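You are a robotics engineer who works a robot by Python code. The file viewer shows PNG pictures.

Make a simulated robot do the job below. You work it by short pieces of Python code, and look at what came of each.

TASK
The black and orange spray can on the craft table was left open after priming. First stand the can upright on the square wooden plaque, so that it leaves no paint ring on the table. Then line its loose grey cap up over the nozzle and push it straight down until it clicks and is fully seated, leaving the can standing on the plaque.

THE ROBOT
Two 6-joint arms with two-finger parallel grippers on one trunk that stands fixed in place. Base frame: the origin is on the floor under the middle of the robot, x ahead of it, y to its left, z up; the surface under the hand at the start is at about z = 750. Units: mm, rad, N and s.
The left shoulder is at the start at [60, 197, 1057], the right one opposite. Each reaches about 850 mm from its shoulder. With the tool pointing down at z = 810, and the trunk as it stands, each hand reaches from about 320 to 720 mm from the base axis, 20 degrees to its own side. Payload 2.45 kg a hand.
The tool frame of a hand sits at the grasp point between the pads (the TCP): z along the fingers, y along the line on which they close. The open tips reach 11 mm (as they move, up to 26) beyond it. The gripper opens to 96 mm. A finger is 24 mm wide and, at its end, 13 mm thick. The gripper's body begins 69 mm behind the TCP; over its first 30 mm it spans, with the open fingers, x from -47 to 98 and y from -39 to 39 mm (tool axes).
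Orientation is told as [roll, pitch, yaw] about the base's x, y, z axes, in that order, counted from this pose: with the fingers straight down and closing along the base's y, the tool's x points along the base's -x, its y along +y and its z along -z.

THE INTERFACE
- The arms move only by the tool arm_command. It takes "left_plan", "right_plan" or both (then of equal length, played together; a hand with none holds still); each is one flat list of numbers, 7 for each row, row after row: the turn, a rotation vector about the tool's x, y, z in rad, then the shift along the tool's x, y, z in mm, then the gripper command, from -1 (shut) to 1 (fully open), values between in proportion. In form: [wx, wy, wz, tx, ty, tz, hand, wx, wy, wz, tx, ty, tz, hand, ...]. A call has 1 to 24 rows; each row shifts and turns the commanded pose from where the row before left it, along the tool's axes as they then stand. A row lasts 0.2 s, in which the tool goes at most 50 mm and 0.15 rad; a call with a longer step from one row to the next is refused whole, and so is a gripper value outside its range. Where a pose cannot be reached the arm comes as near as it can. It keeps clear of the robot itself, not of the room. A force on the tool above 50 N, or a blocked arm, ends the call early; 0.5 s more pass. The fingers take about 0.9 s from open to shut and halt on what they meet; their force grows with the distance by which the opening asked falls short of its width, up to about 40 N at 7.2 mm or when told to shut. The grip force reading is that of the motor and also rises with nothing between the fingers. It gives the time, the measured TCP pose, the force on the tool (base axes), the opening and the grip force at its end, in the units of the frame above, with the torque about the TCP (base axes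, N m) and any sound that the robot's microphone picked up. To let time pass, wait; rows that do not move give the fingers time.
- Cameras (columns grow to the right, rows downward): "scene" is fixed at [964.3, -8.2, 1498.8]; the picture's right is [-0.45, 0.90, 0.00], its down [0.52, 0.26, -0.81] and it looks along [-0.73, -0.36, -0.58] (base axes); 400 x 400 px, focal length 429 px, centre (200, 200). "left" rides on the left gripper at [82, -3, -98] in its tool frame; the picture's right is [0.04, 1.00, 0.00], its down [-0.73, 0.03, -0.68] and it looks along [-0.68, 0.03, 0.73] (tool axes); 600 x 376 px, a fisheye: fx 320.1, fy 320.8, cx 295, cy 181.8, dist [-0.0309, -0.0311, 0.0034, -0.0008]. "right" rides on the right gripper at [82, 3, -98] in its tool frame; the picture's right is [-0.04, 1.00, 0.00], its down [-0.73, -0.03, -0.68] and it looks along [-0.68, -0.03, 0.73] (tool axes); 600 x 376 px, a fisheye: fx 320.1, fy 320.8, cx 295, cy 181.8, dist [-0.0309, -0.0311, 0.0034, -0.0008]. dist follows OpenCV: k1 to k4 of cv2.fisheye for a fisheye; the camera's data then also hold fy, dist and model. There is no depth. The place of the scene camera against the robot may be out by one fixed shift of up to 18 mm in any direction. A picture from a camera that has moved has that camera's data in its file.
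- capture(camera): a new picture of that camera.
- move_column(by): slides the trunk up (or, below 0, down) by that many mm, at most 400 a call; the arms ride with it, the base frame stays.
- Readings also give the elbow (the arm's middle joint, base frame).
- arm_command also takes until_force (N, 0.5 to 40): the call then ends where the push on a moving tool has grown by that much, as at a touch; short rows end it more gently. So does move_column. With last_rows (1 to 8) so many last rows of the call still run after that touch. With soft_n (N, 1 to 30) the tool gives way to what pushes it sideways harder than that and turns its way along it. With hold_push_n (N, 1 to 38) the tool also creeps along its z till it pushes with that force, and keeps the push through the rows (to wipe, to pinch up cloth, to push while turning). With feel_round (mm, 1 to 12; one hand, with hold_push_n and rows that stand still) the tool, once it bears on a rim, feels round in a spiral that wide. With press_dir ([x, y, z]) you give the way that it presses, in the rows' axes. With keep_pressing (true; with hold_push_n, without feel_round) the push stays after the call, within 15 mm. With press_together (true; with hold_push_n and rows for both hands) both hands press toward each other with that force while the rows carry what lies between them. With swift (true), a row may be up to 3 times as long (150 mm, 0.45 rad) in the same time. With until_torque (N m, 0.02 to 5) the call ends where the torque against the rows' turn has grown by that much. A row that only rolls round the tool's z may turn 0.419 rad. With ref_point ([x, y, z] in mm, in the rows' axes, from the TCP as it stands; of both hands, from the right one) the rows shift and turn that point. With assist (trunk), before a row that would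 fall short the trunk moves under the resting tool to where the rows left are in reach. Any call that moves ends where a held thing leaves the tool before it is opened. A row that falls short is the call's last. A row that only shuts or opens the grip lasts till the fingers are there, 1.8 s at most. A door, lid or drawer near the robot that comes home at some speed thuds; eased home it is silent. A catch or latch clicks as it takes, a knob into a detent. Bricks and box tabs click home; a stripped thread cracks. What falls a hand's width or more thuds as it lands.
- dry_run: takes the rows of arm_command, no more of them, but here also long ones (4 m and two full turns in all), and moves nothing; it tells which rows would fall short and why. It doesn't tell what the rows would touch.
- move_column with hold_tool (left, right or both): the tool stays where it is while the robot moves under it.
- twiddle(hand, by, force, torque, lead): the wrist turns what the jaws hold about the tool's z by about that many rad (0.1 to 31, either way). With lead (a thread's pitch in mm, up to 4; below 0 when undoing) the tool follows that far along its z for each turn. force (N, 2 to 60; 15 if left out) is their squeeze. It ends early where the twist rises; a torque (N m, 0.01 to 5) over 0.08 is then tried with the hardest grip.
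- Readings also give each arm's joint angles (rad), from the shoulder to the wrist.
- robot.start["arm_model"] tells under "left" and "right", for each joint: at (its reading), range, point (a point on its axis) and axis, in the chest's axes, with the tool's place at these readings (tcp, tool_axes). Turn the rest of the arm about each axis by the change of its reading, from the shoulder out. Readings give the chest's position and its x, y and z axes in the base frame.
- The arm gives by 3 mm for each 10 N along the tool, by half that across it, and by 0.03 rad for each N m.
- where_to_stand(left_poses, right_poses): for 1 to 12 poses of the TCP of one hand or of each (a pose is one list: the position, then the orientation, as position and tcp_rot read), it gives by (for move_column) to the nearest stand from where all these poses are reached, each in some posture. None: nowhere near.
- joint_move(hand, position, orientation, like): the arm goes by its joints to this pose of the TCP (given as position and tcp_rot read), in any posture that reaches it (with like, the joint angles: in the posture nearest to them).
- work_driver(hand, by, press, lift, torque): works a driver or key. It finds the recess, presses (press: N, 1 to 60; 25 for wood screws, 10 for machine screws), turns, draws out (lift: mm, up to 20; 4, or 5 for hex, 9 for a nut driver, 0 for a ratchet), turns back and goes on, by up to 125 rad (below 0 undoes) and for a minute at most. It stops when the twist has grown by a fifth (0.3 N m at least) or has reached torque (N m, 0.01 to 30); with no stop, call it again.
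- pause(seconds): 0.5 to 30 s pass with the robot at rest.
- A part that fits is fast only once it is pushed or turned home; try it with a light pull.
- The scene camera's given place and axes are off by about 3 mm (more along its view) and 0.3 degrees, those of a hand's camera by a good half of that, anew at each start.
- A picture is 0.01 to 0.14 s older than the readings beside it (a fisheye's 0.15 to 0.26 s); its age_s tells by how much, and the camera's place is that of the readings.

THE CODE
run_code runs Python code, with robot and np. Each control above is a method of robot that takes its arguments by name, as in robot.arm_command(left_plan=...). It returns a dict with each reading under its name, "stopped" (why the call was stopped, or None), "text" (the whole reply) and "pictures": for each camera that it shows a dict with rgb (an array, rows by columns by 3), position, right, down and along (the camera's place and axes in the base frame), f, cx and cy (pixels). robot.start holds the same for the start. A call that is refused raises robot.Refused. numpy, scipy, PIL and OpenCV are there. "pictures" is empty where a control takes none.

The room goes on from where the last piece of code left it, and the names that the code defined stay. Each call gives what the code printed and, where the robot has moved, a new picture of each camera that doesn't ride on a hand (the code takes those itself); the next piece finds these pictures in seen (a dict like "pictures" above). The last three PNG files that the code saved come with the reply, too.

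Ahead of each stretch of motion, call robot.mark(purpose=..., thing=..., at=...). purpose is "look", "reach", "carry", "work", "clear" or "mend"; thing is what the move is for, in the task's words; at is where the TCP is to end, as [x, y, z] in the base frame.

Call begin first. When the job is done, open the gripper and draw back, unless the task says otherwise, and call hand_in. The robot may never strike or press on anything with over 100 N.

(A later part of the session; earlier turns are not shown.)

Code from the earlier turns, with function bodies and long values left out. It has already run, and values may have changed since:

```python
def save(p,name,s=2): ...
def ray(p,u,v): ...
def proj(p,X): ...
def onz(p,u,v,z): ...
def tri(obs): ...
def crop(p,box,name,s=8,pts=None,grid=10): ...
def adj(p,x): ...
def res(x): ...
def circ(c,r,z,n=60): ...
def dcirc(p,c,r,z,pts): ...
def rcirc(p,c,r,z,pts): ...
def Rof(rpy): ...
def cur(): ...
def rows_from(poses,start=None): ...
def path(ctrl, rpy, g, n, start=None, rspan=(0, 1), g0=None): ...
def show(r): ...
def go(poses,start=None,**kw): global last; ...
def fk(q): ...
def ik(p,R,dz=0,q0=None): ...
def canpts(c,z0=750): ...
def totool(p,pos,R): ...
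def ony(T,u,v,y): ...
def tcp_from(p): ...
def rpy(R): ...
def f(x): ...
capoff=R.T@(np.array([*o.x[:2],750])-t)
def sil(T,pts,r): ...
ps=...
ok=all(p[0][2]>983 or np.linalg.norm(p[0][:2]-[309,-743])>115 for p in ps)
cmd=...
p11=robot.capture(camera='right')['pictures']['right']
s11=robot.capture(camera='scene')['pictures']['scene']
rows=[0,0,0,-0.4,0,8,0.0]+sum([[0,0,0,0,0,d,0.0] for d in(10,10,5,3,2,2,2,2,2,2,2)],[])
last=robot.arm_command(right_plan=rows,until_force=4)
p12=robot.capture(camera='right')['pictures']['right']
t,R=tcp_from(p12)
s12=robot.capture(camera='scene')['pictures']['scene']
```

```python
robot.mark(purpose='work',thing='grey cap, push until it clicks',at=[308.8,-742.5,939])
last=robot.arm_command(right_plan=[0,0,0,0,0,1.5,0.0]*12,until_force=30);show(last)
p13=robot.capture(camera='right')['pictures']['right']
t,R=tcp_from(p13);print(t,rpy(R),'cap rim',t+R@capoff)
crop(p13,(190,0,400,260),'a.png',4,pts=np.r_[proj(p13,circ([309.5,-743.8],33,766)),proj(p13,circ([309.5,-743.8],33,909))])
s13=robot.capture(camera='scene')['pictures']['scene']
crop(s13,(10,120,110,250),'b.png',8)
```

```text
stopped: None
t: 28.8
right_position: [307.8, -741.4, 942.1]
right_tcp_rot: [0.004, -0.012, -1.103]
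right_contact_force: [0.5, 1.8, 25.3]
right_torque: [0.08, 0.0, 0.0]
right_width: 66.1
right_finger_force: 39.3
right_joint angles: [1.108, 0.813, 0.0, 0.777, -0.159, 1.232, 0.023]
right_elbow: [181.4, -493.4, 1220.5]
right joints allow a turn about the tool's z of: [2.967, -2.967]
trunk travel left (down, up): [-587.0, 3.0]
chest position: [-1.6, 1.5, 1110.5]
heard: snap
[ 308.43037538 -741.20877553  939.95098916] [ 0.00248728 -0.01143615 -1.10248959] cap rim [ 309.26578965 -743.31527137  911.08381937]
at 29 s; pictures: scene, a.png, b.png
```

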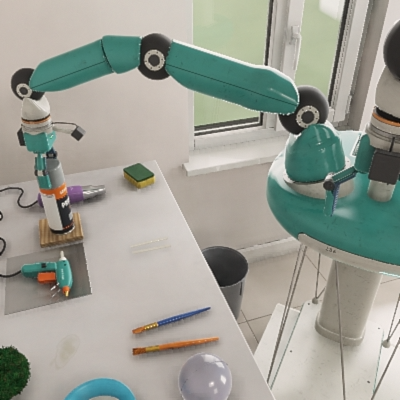

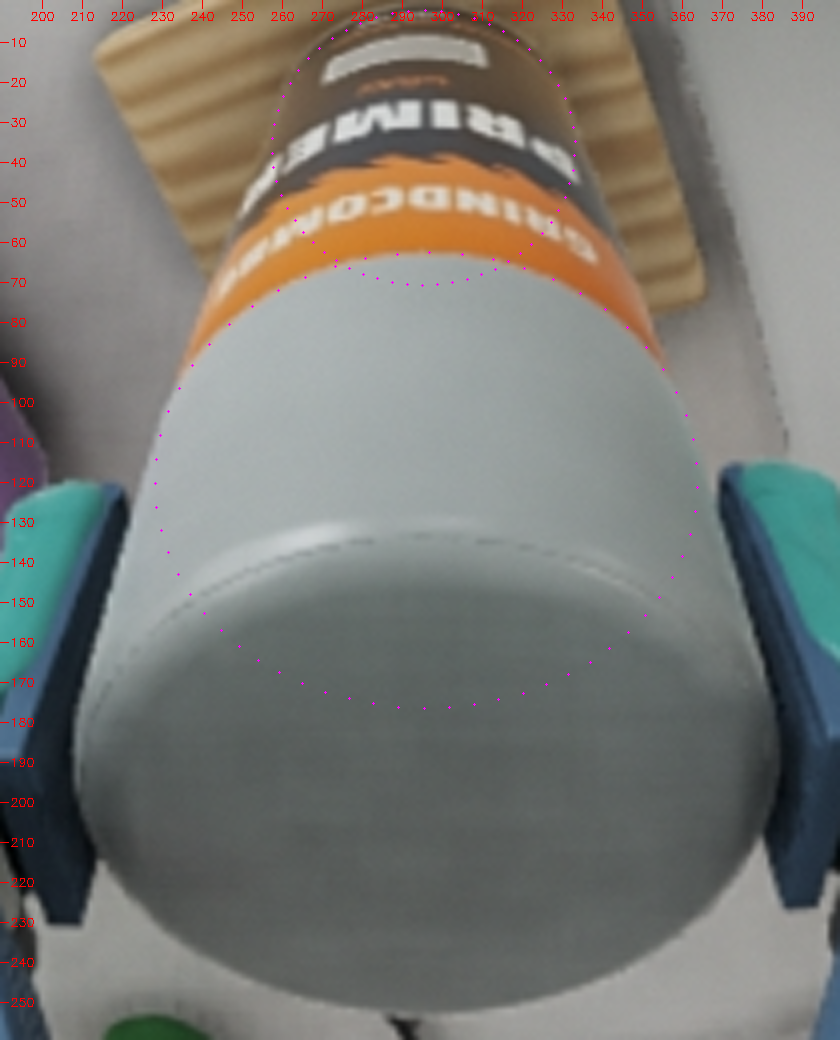

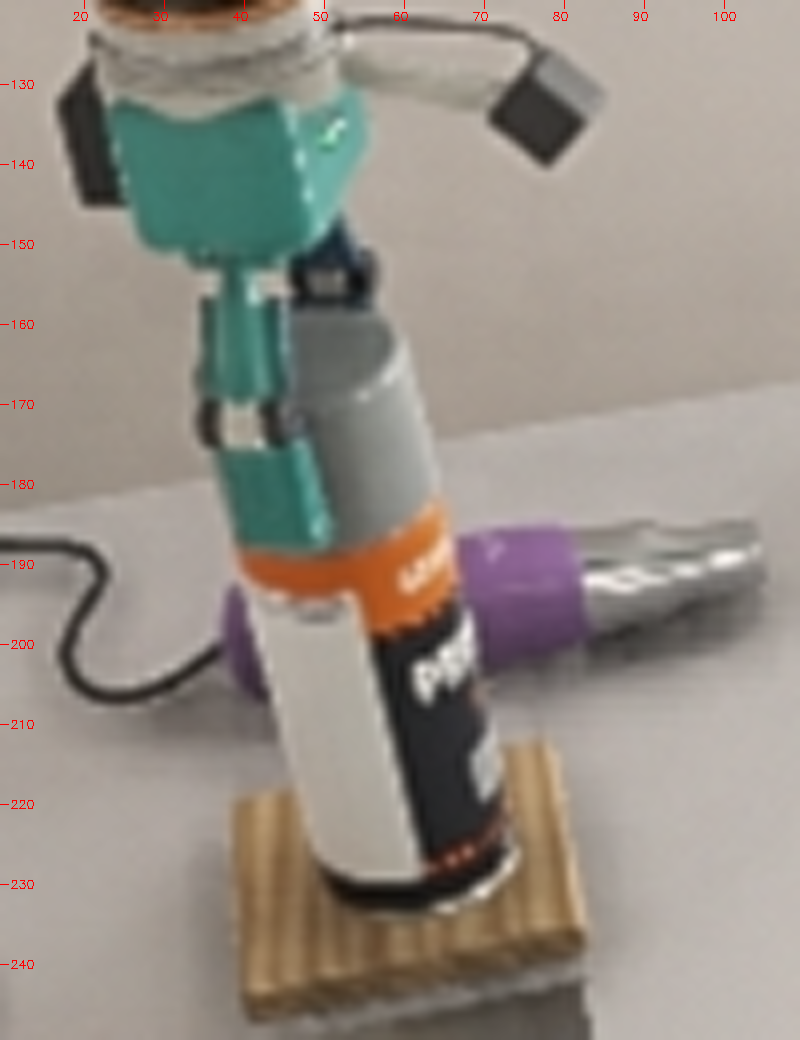

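```python
robot.mark(purpose='work',thing='grey cap, light pull to check the fit',at=[308.7,-742.5,943])
last=robot.arm_command(right_plan=sum([[0,0,0,0,0,-d,0.0] for d in(5,6,4,2,1,0,0,0)],[]));show(last)
p14=robot.capture(camera='right')['pictures']['right']
t,R=tcp_from(p14);print(t,rpy(R))
crop(p14,(190,0,400,260),'a.png',4)
s14=robot.capture(camera='scene')['pictures']['scene']
crop(s14,(10,120,110,250),'b.png',8)
```

```text
stopped: None
t: 30.5
right_position: [307.8, -741.3, 942.4]
right_tcp_rot: [0.001, 0.003, -1.104]
right_contact_force: [-0.2, 0.7, -4.2]
right_mean force: [0.49, -0.12, -3.74]
right_torque: [-0.01, 0.01, -0.04]
right_width: 66.1
right_finger_force: 40.3
right_joint angles: [1.107, 0.808, 0.0, 0.778, -0.161, 1.246, 0.024]
right_elbow: [180.8, -490.0, 1223.9]
right joints allow a turn about the tool's z of: [2.967, -2.967]
trunk travel left (down, up): [-587.0, 3.0]
chest position: [0.8, 0.7, 1110.7]
[ 307.37831863 -742.36246685  941.09074925] [ 0.00334266  0.0027333  -1.10377697]
at 31 s; pictures: scene, a.png, b.png
```

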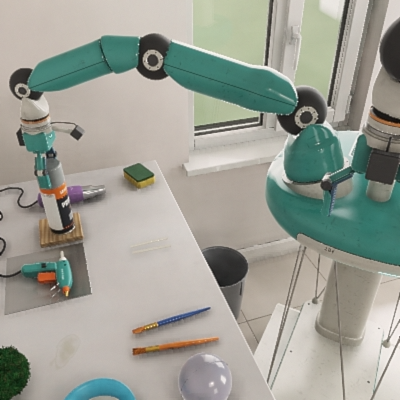

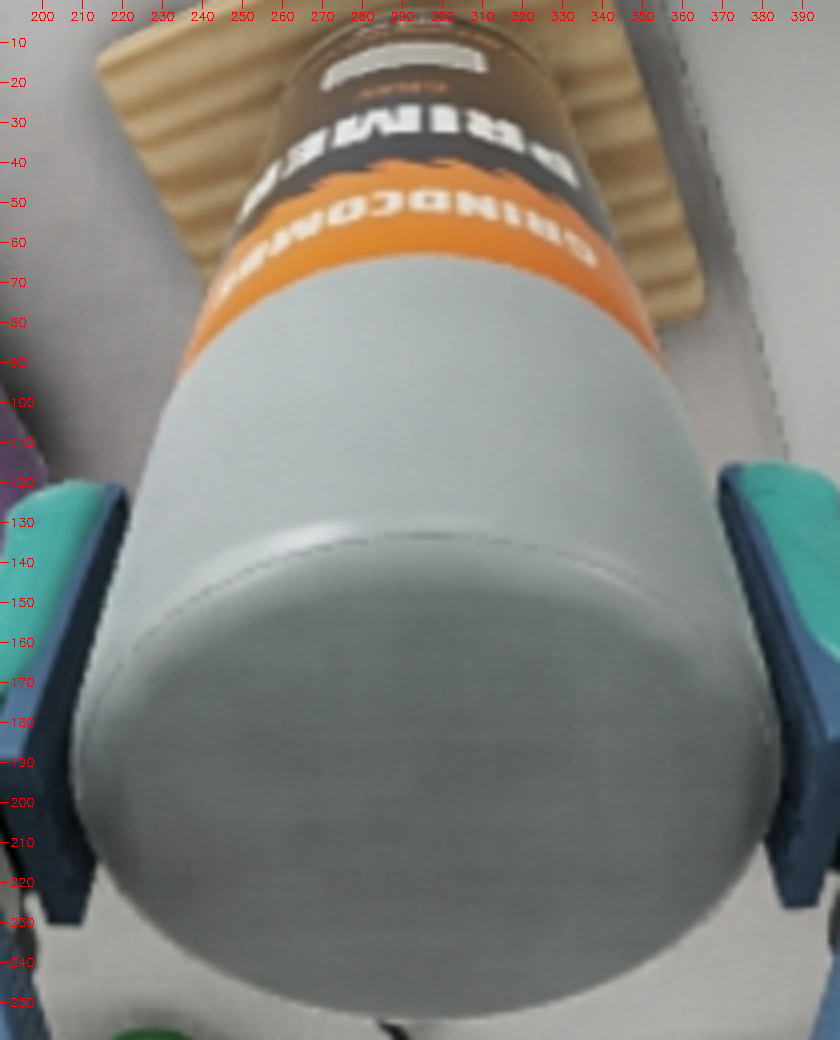

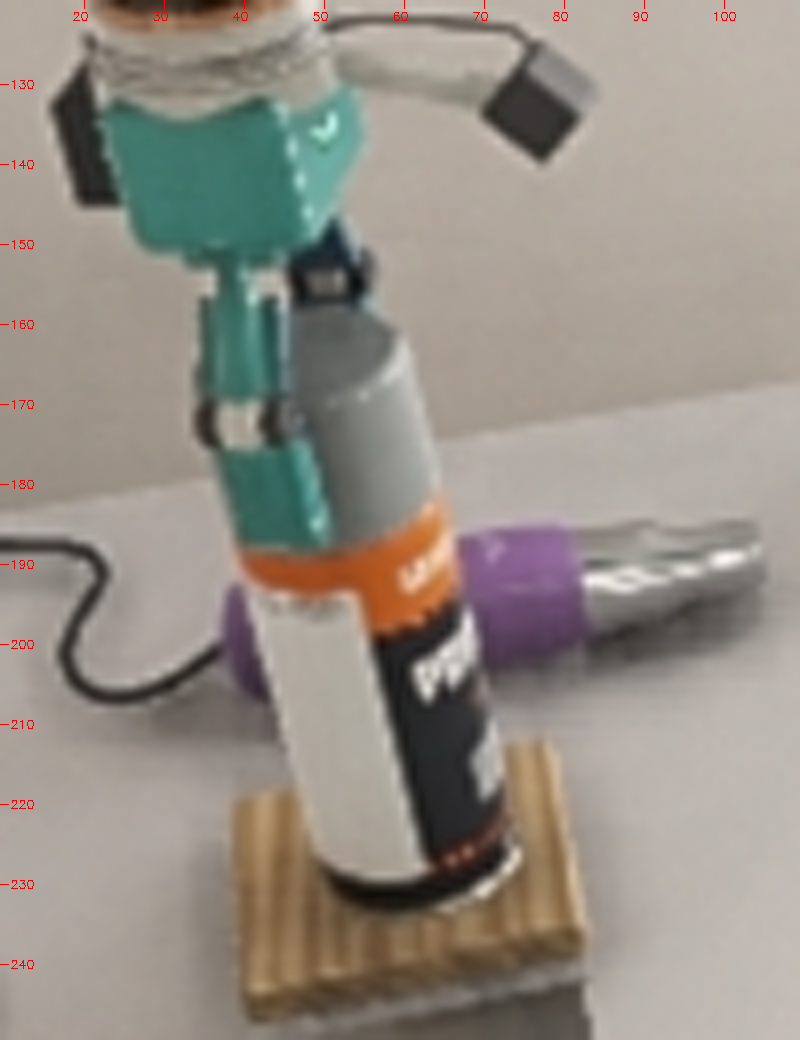

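```python
robot.mark(purpose='clear',thing='capped spray can',at=[245,-615,1030])
st=(np.array([308.5,-742,941.5]),Rof([0,0,-1.1]))
ps=path([(308.5,-742,990),(300,-725,1015),(245,-615,1030)],[0,0,-1.1],1,8,start=st)
last=robot.arm_command(right_plan=[0,0,0,0,0,2.5,0.0, 0,0,0,0,0,0,1]+rows_from(ps,st));show(last)
p15=robot.capture(camera='right')['pictures']['right']
save(p15,'a.png')
crop(p15,(235,60,355,220),'c.png',6)
s15=robot.capture(camera='scene')['pictures']['scene']
crop(s15,(10,120,110,250),'b.png',8)
```

```text
stopped: None
t: 33.4
right_position: [243.9, -614.6, 1031.1]
right_tcp_rot: [0.001, 0.001, -1.104]
right_contact_force: [-0.1, -0.9, -0.4]
right_torque: [0.01, 0.02, 0.0]
right_width: 95.9
right_finger_force: 0.2
right_joint angles: [1.08, 0.213, 0.0, 1.632, -0.192, 0.995, 0.103]
right_elbow: [110.2, -393.2, 1380.6]
right joints allow a turn about the tool's z of: [2.793, -2.967]
trunk travel left (down, up): [-587.0, 3.0]
chest position: [0.5, 1.0, 1110.7]
at 33 s; pictures: scene, a.png, c.png, b.png
```

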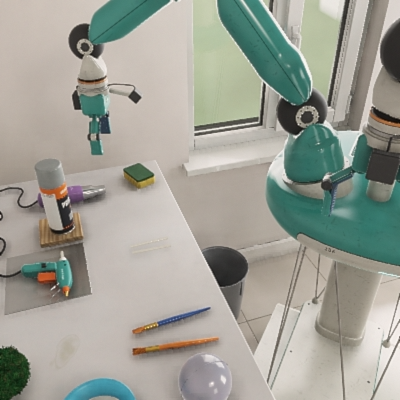

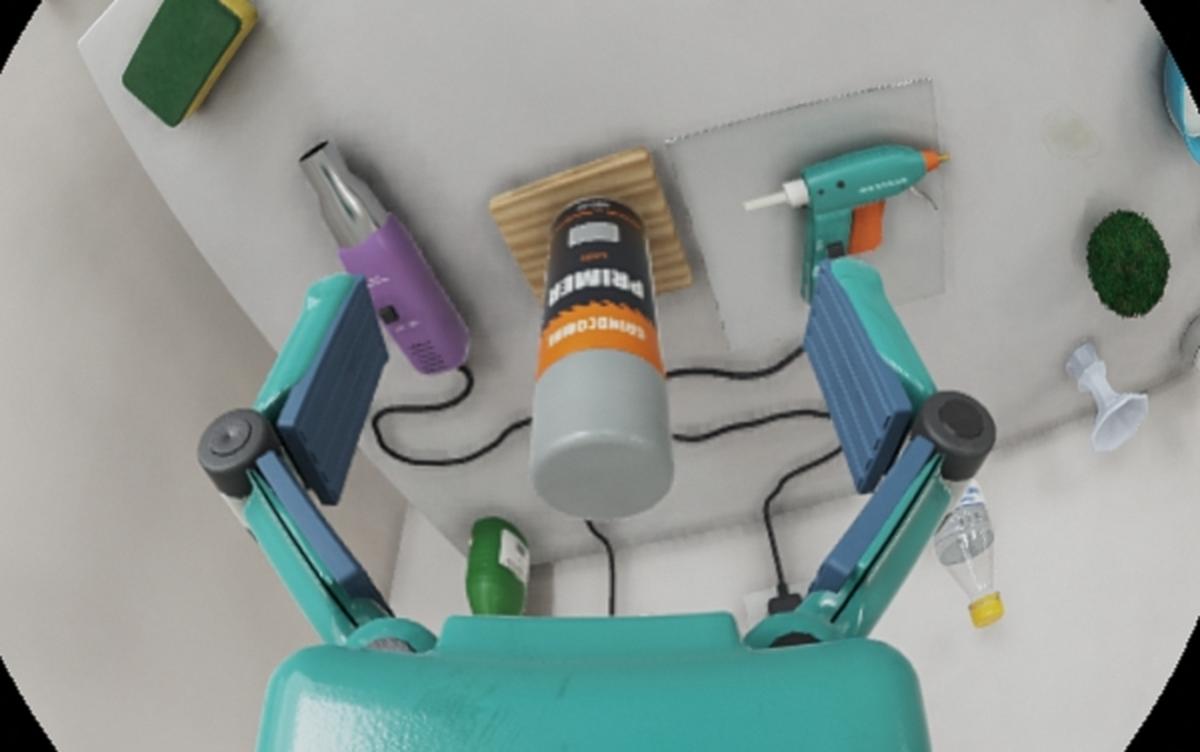

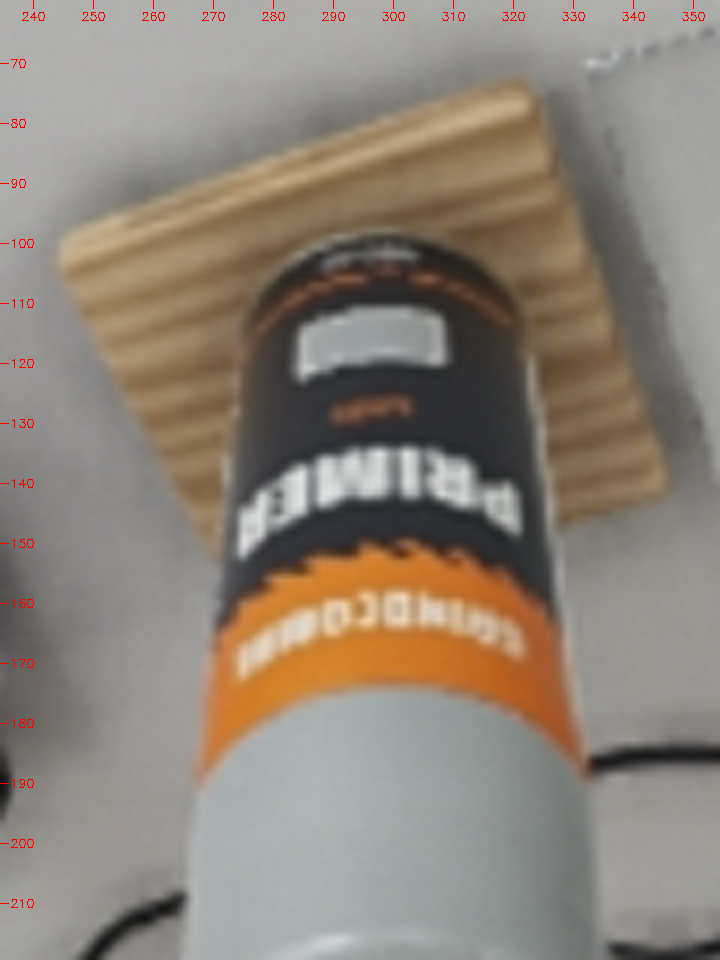

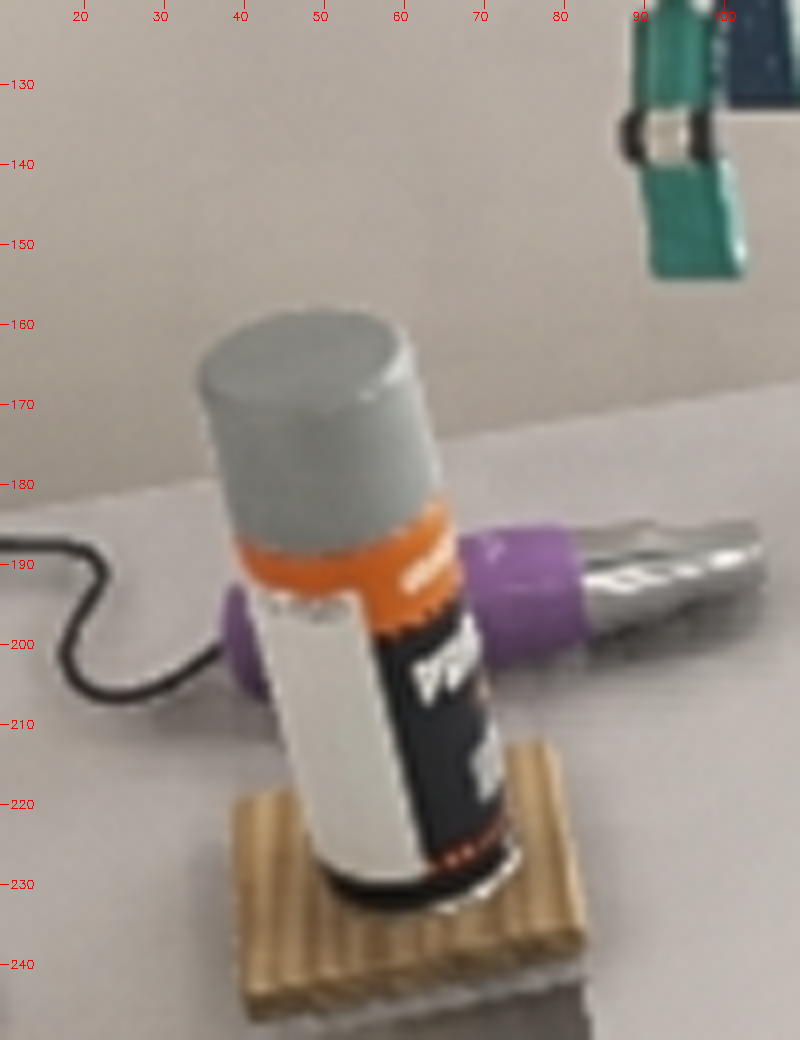

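Request:
hand_in()

```text
Handed in.
```

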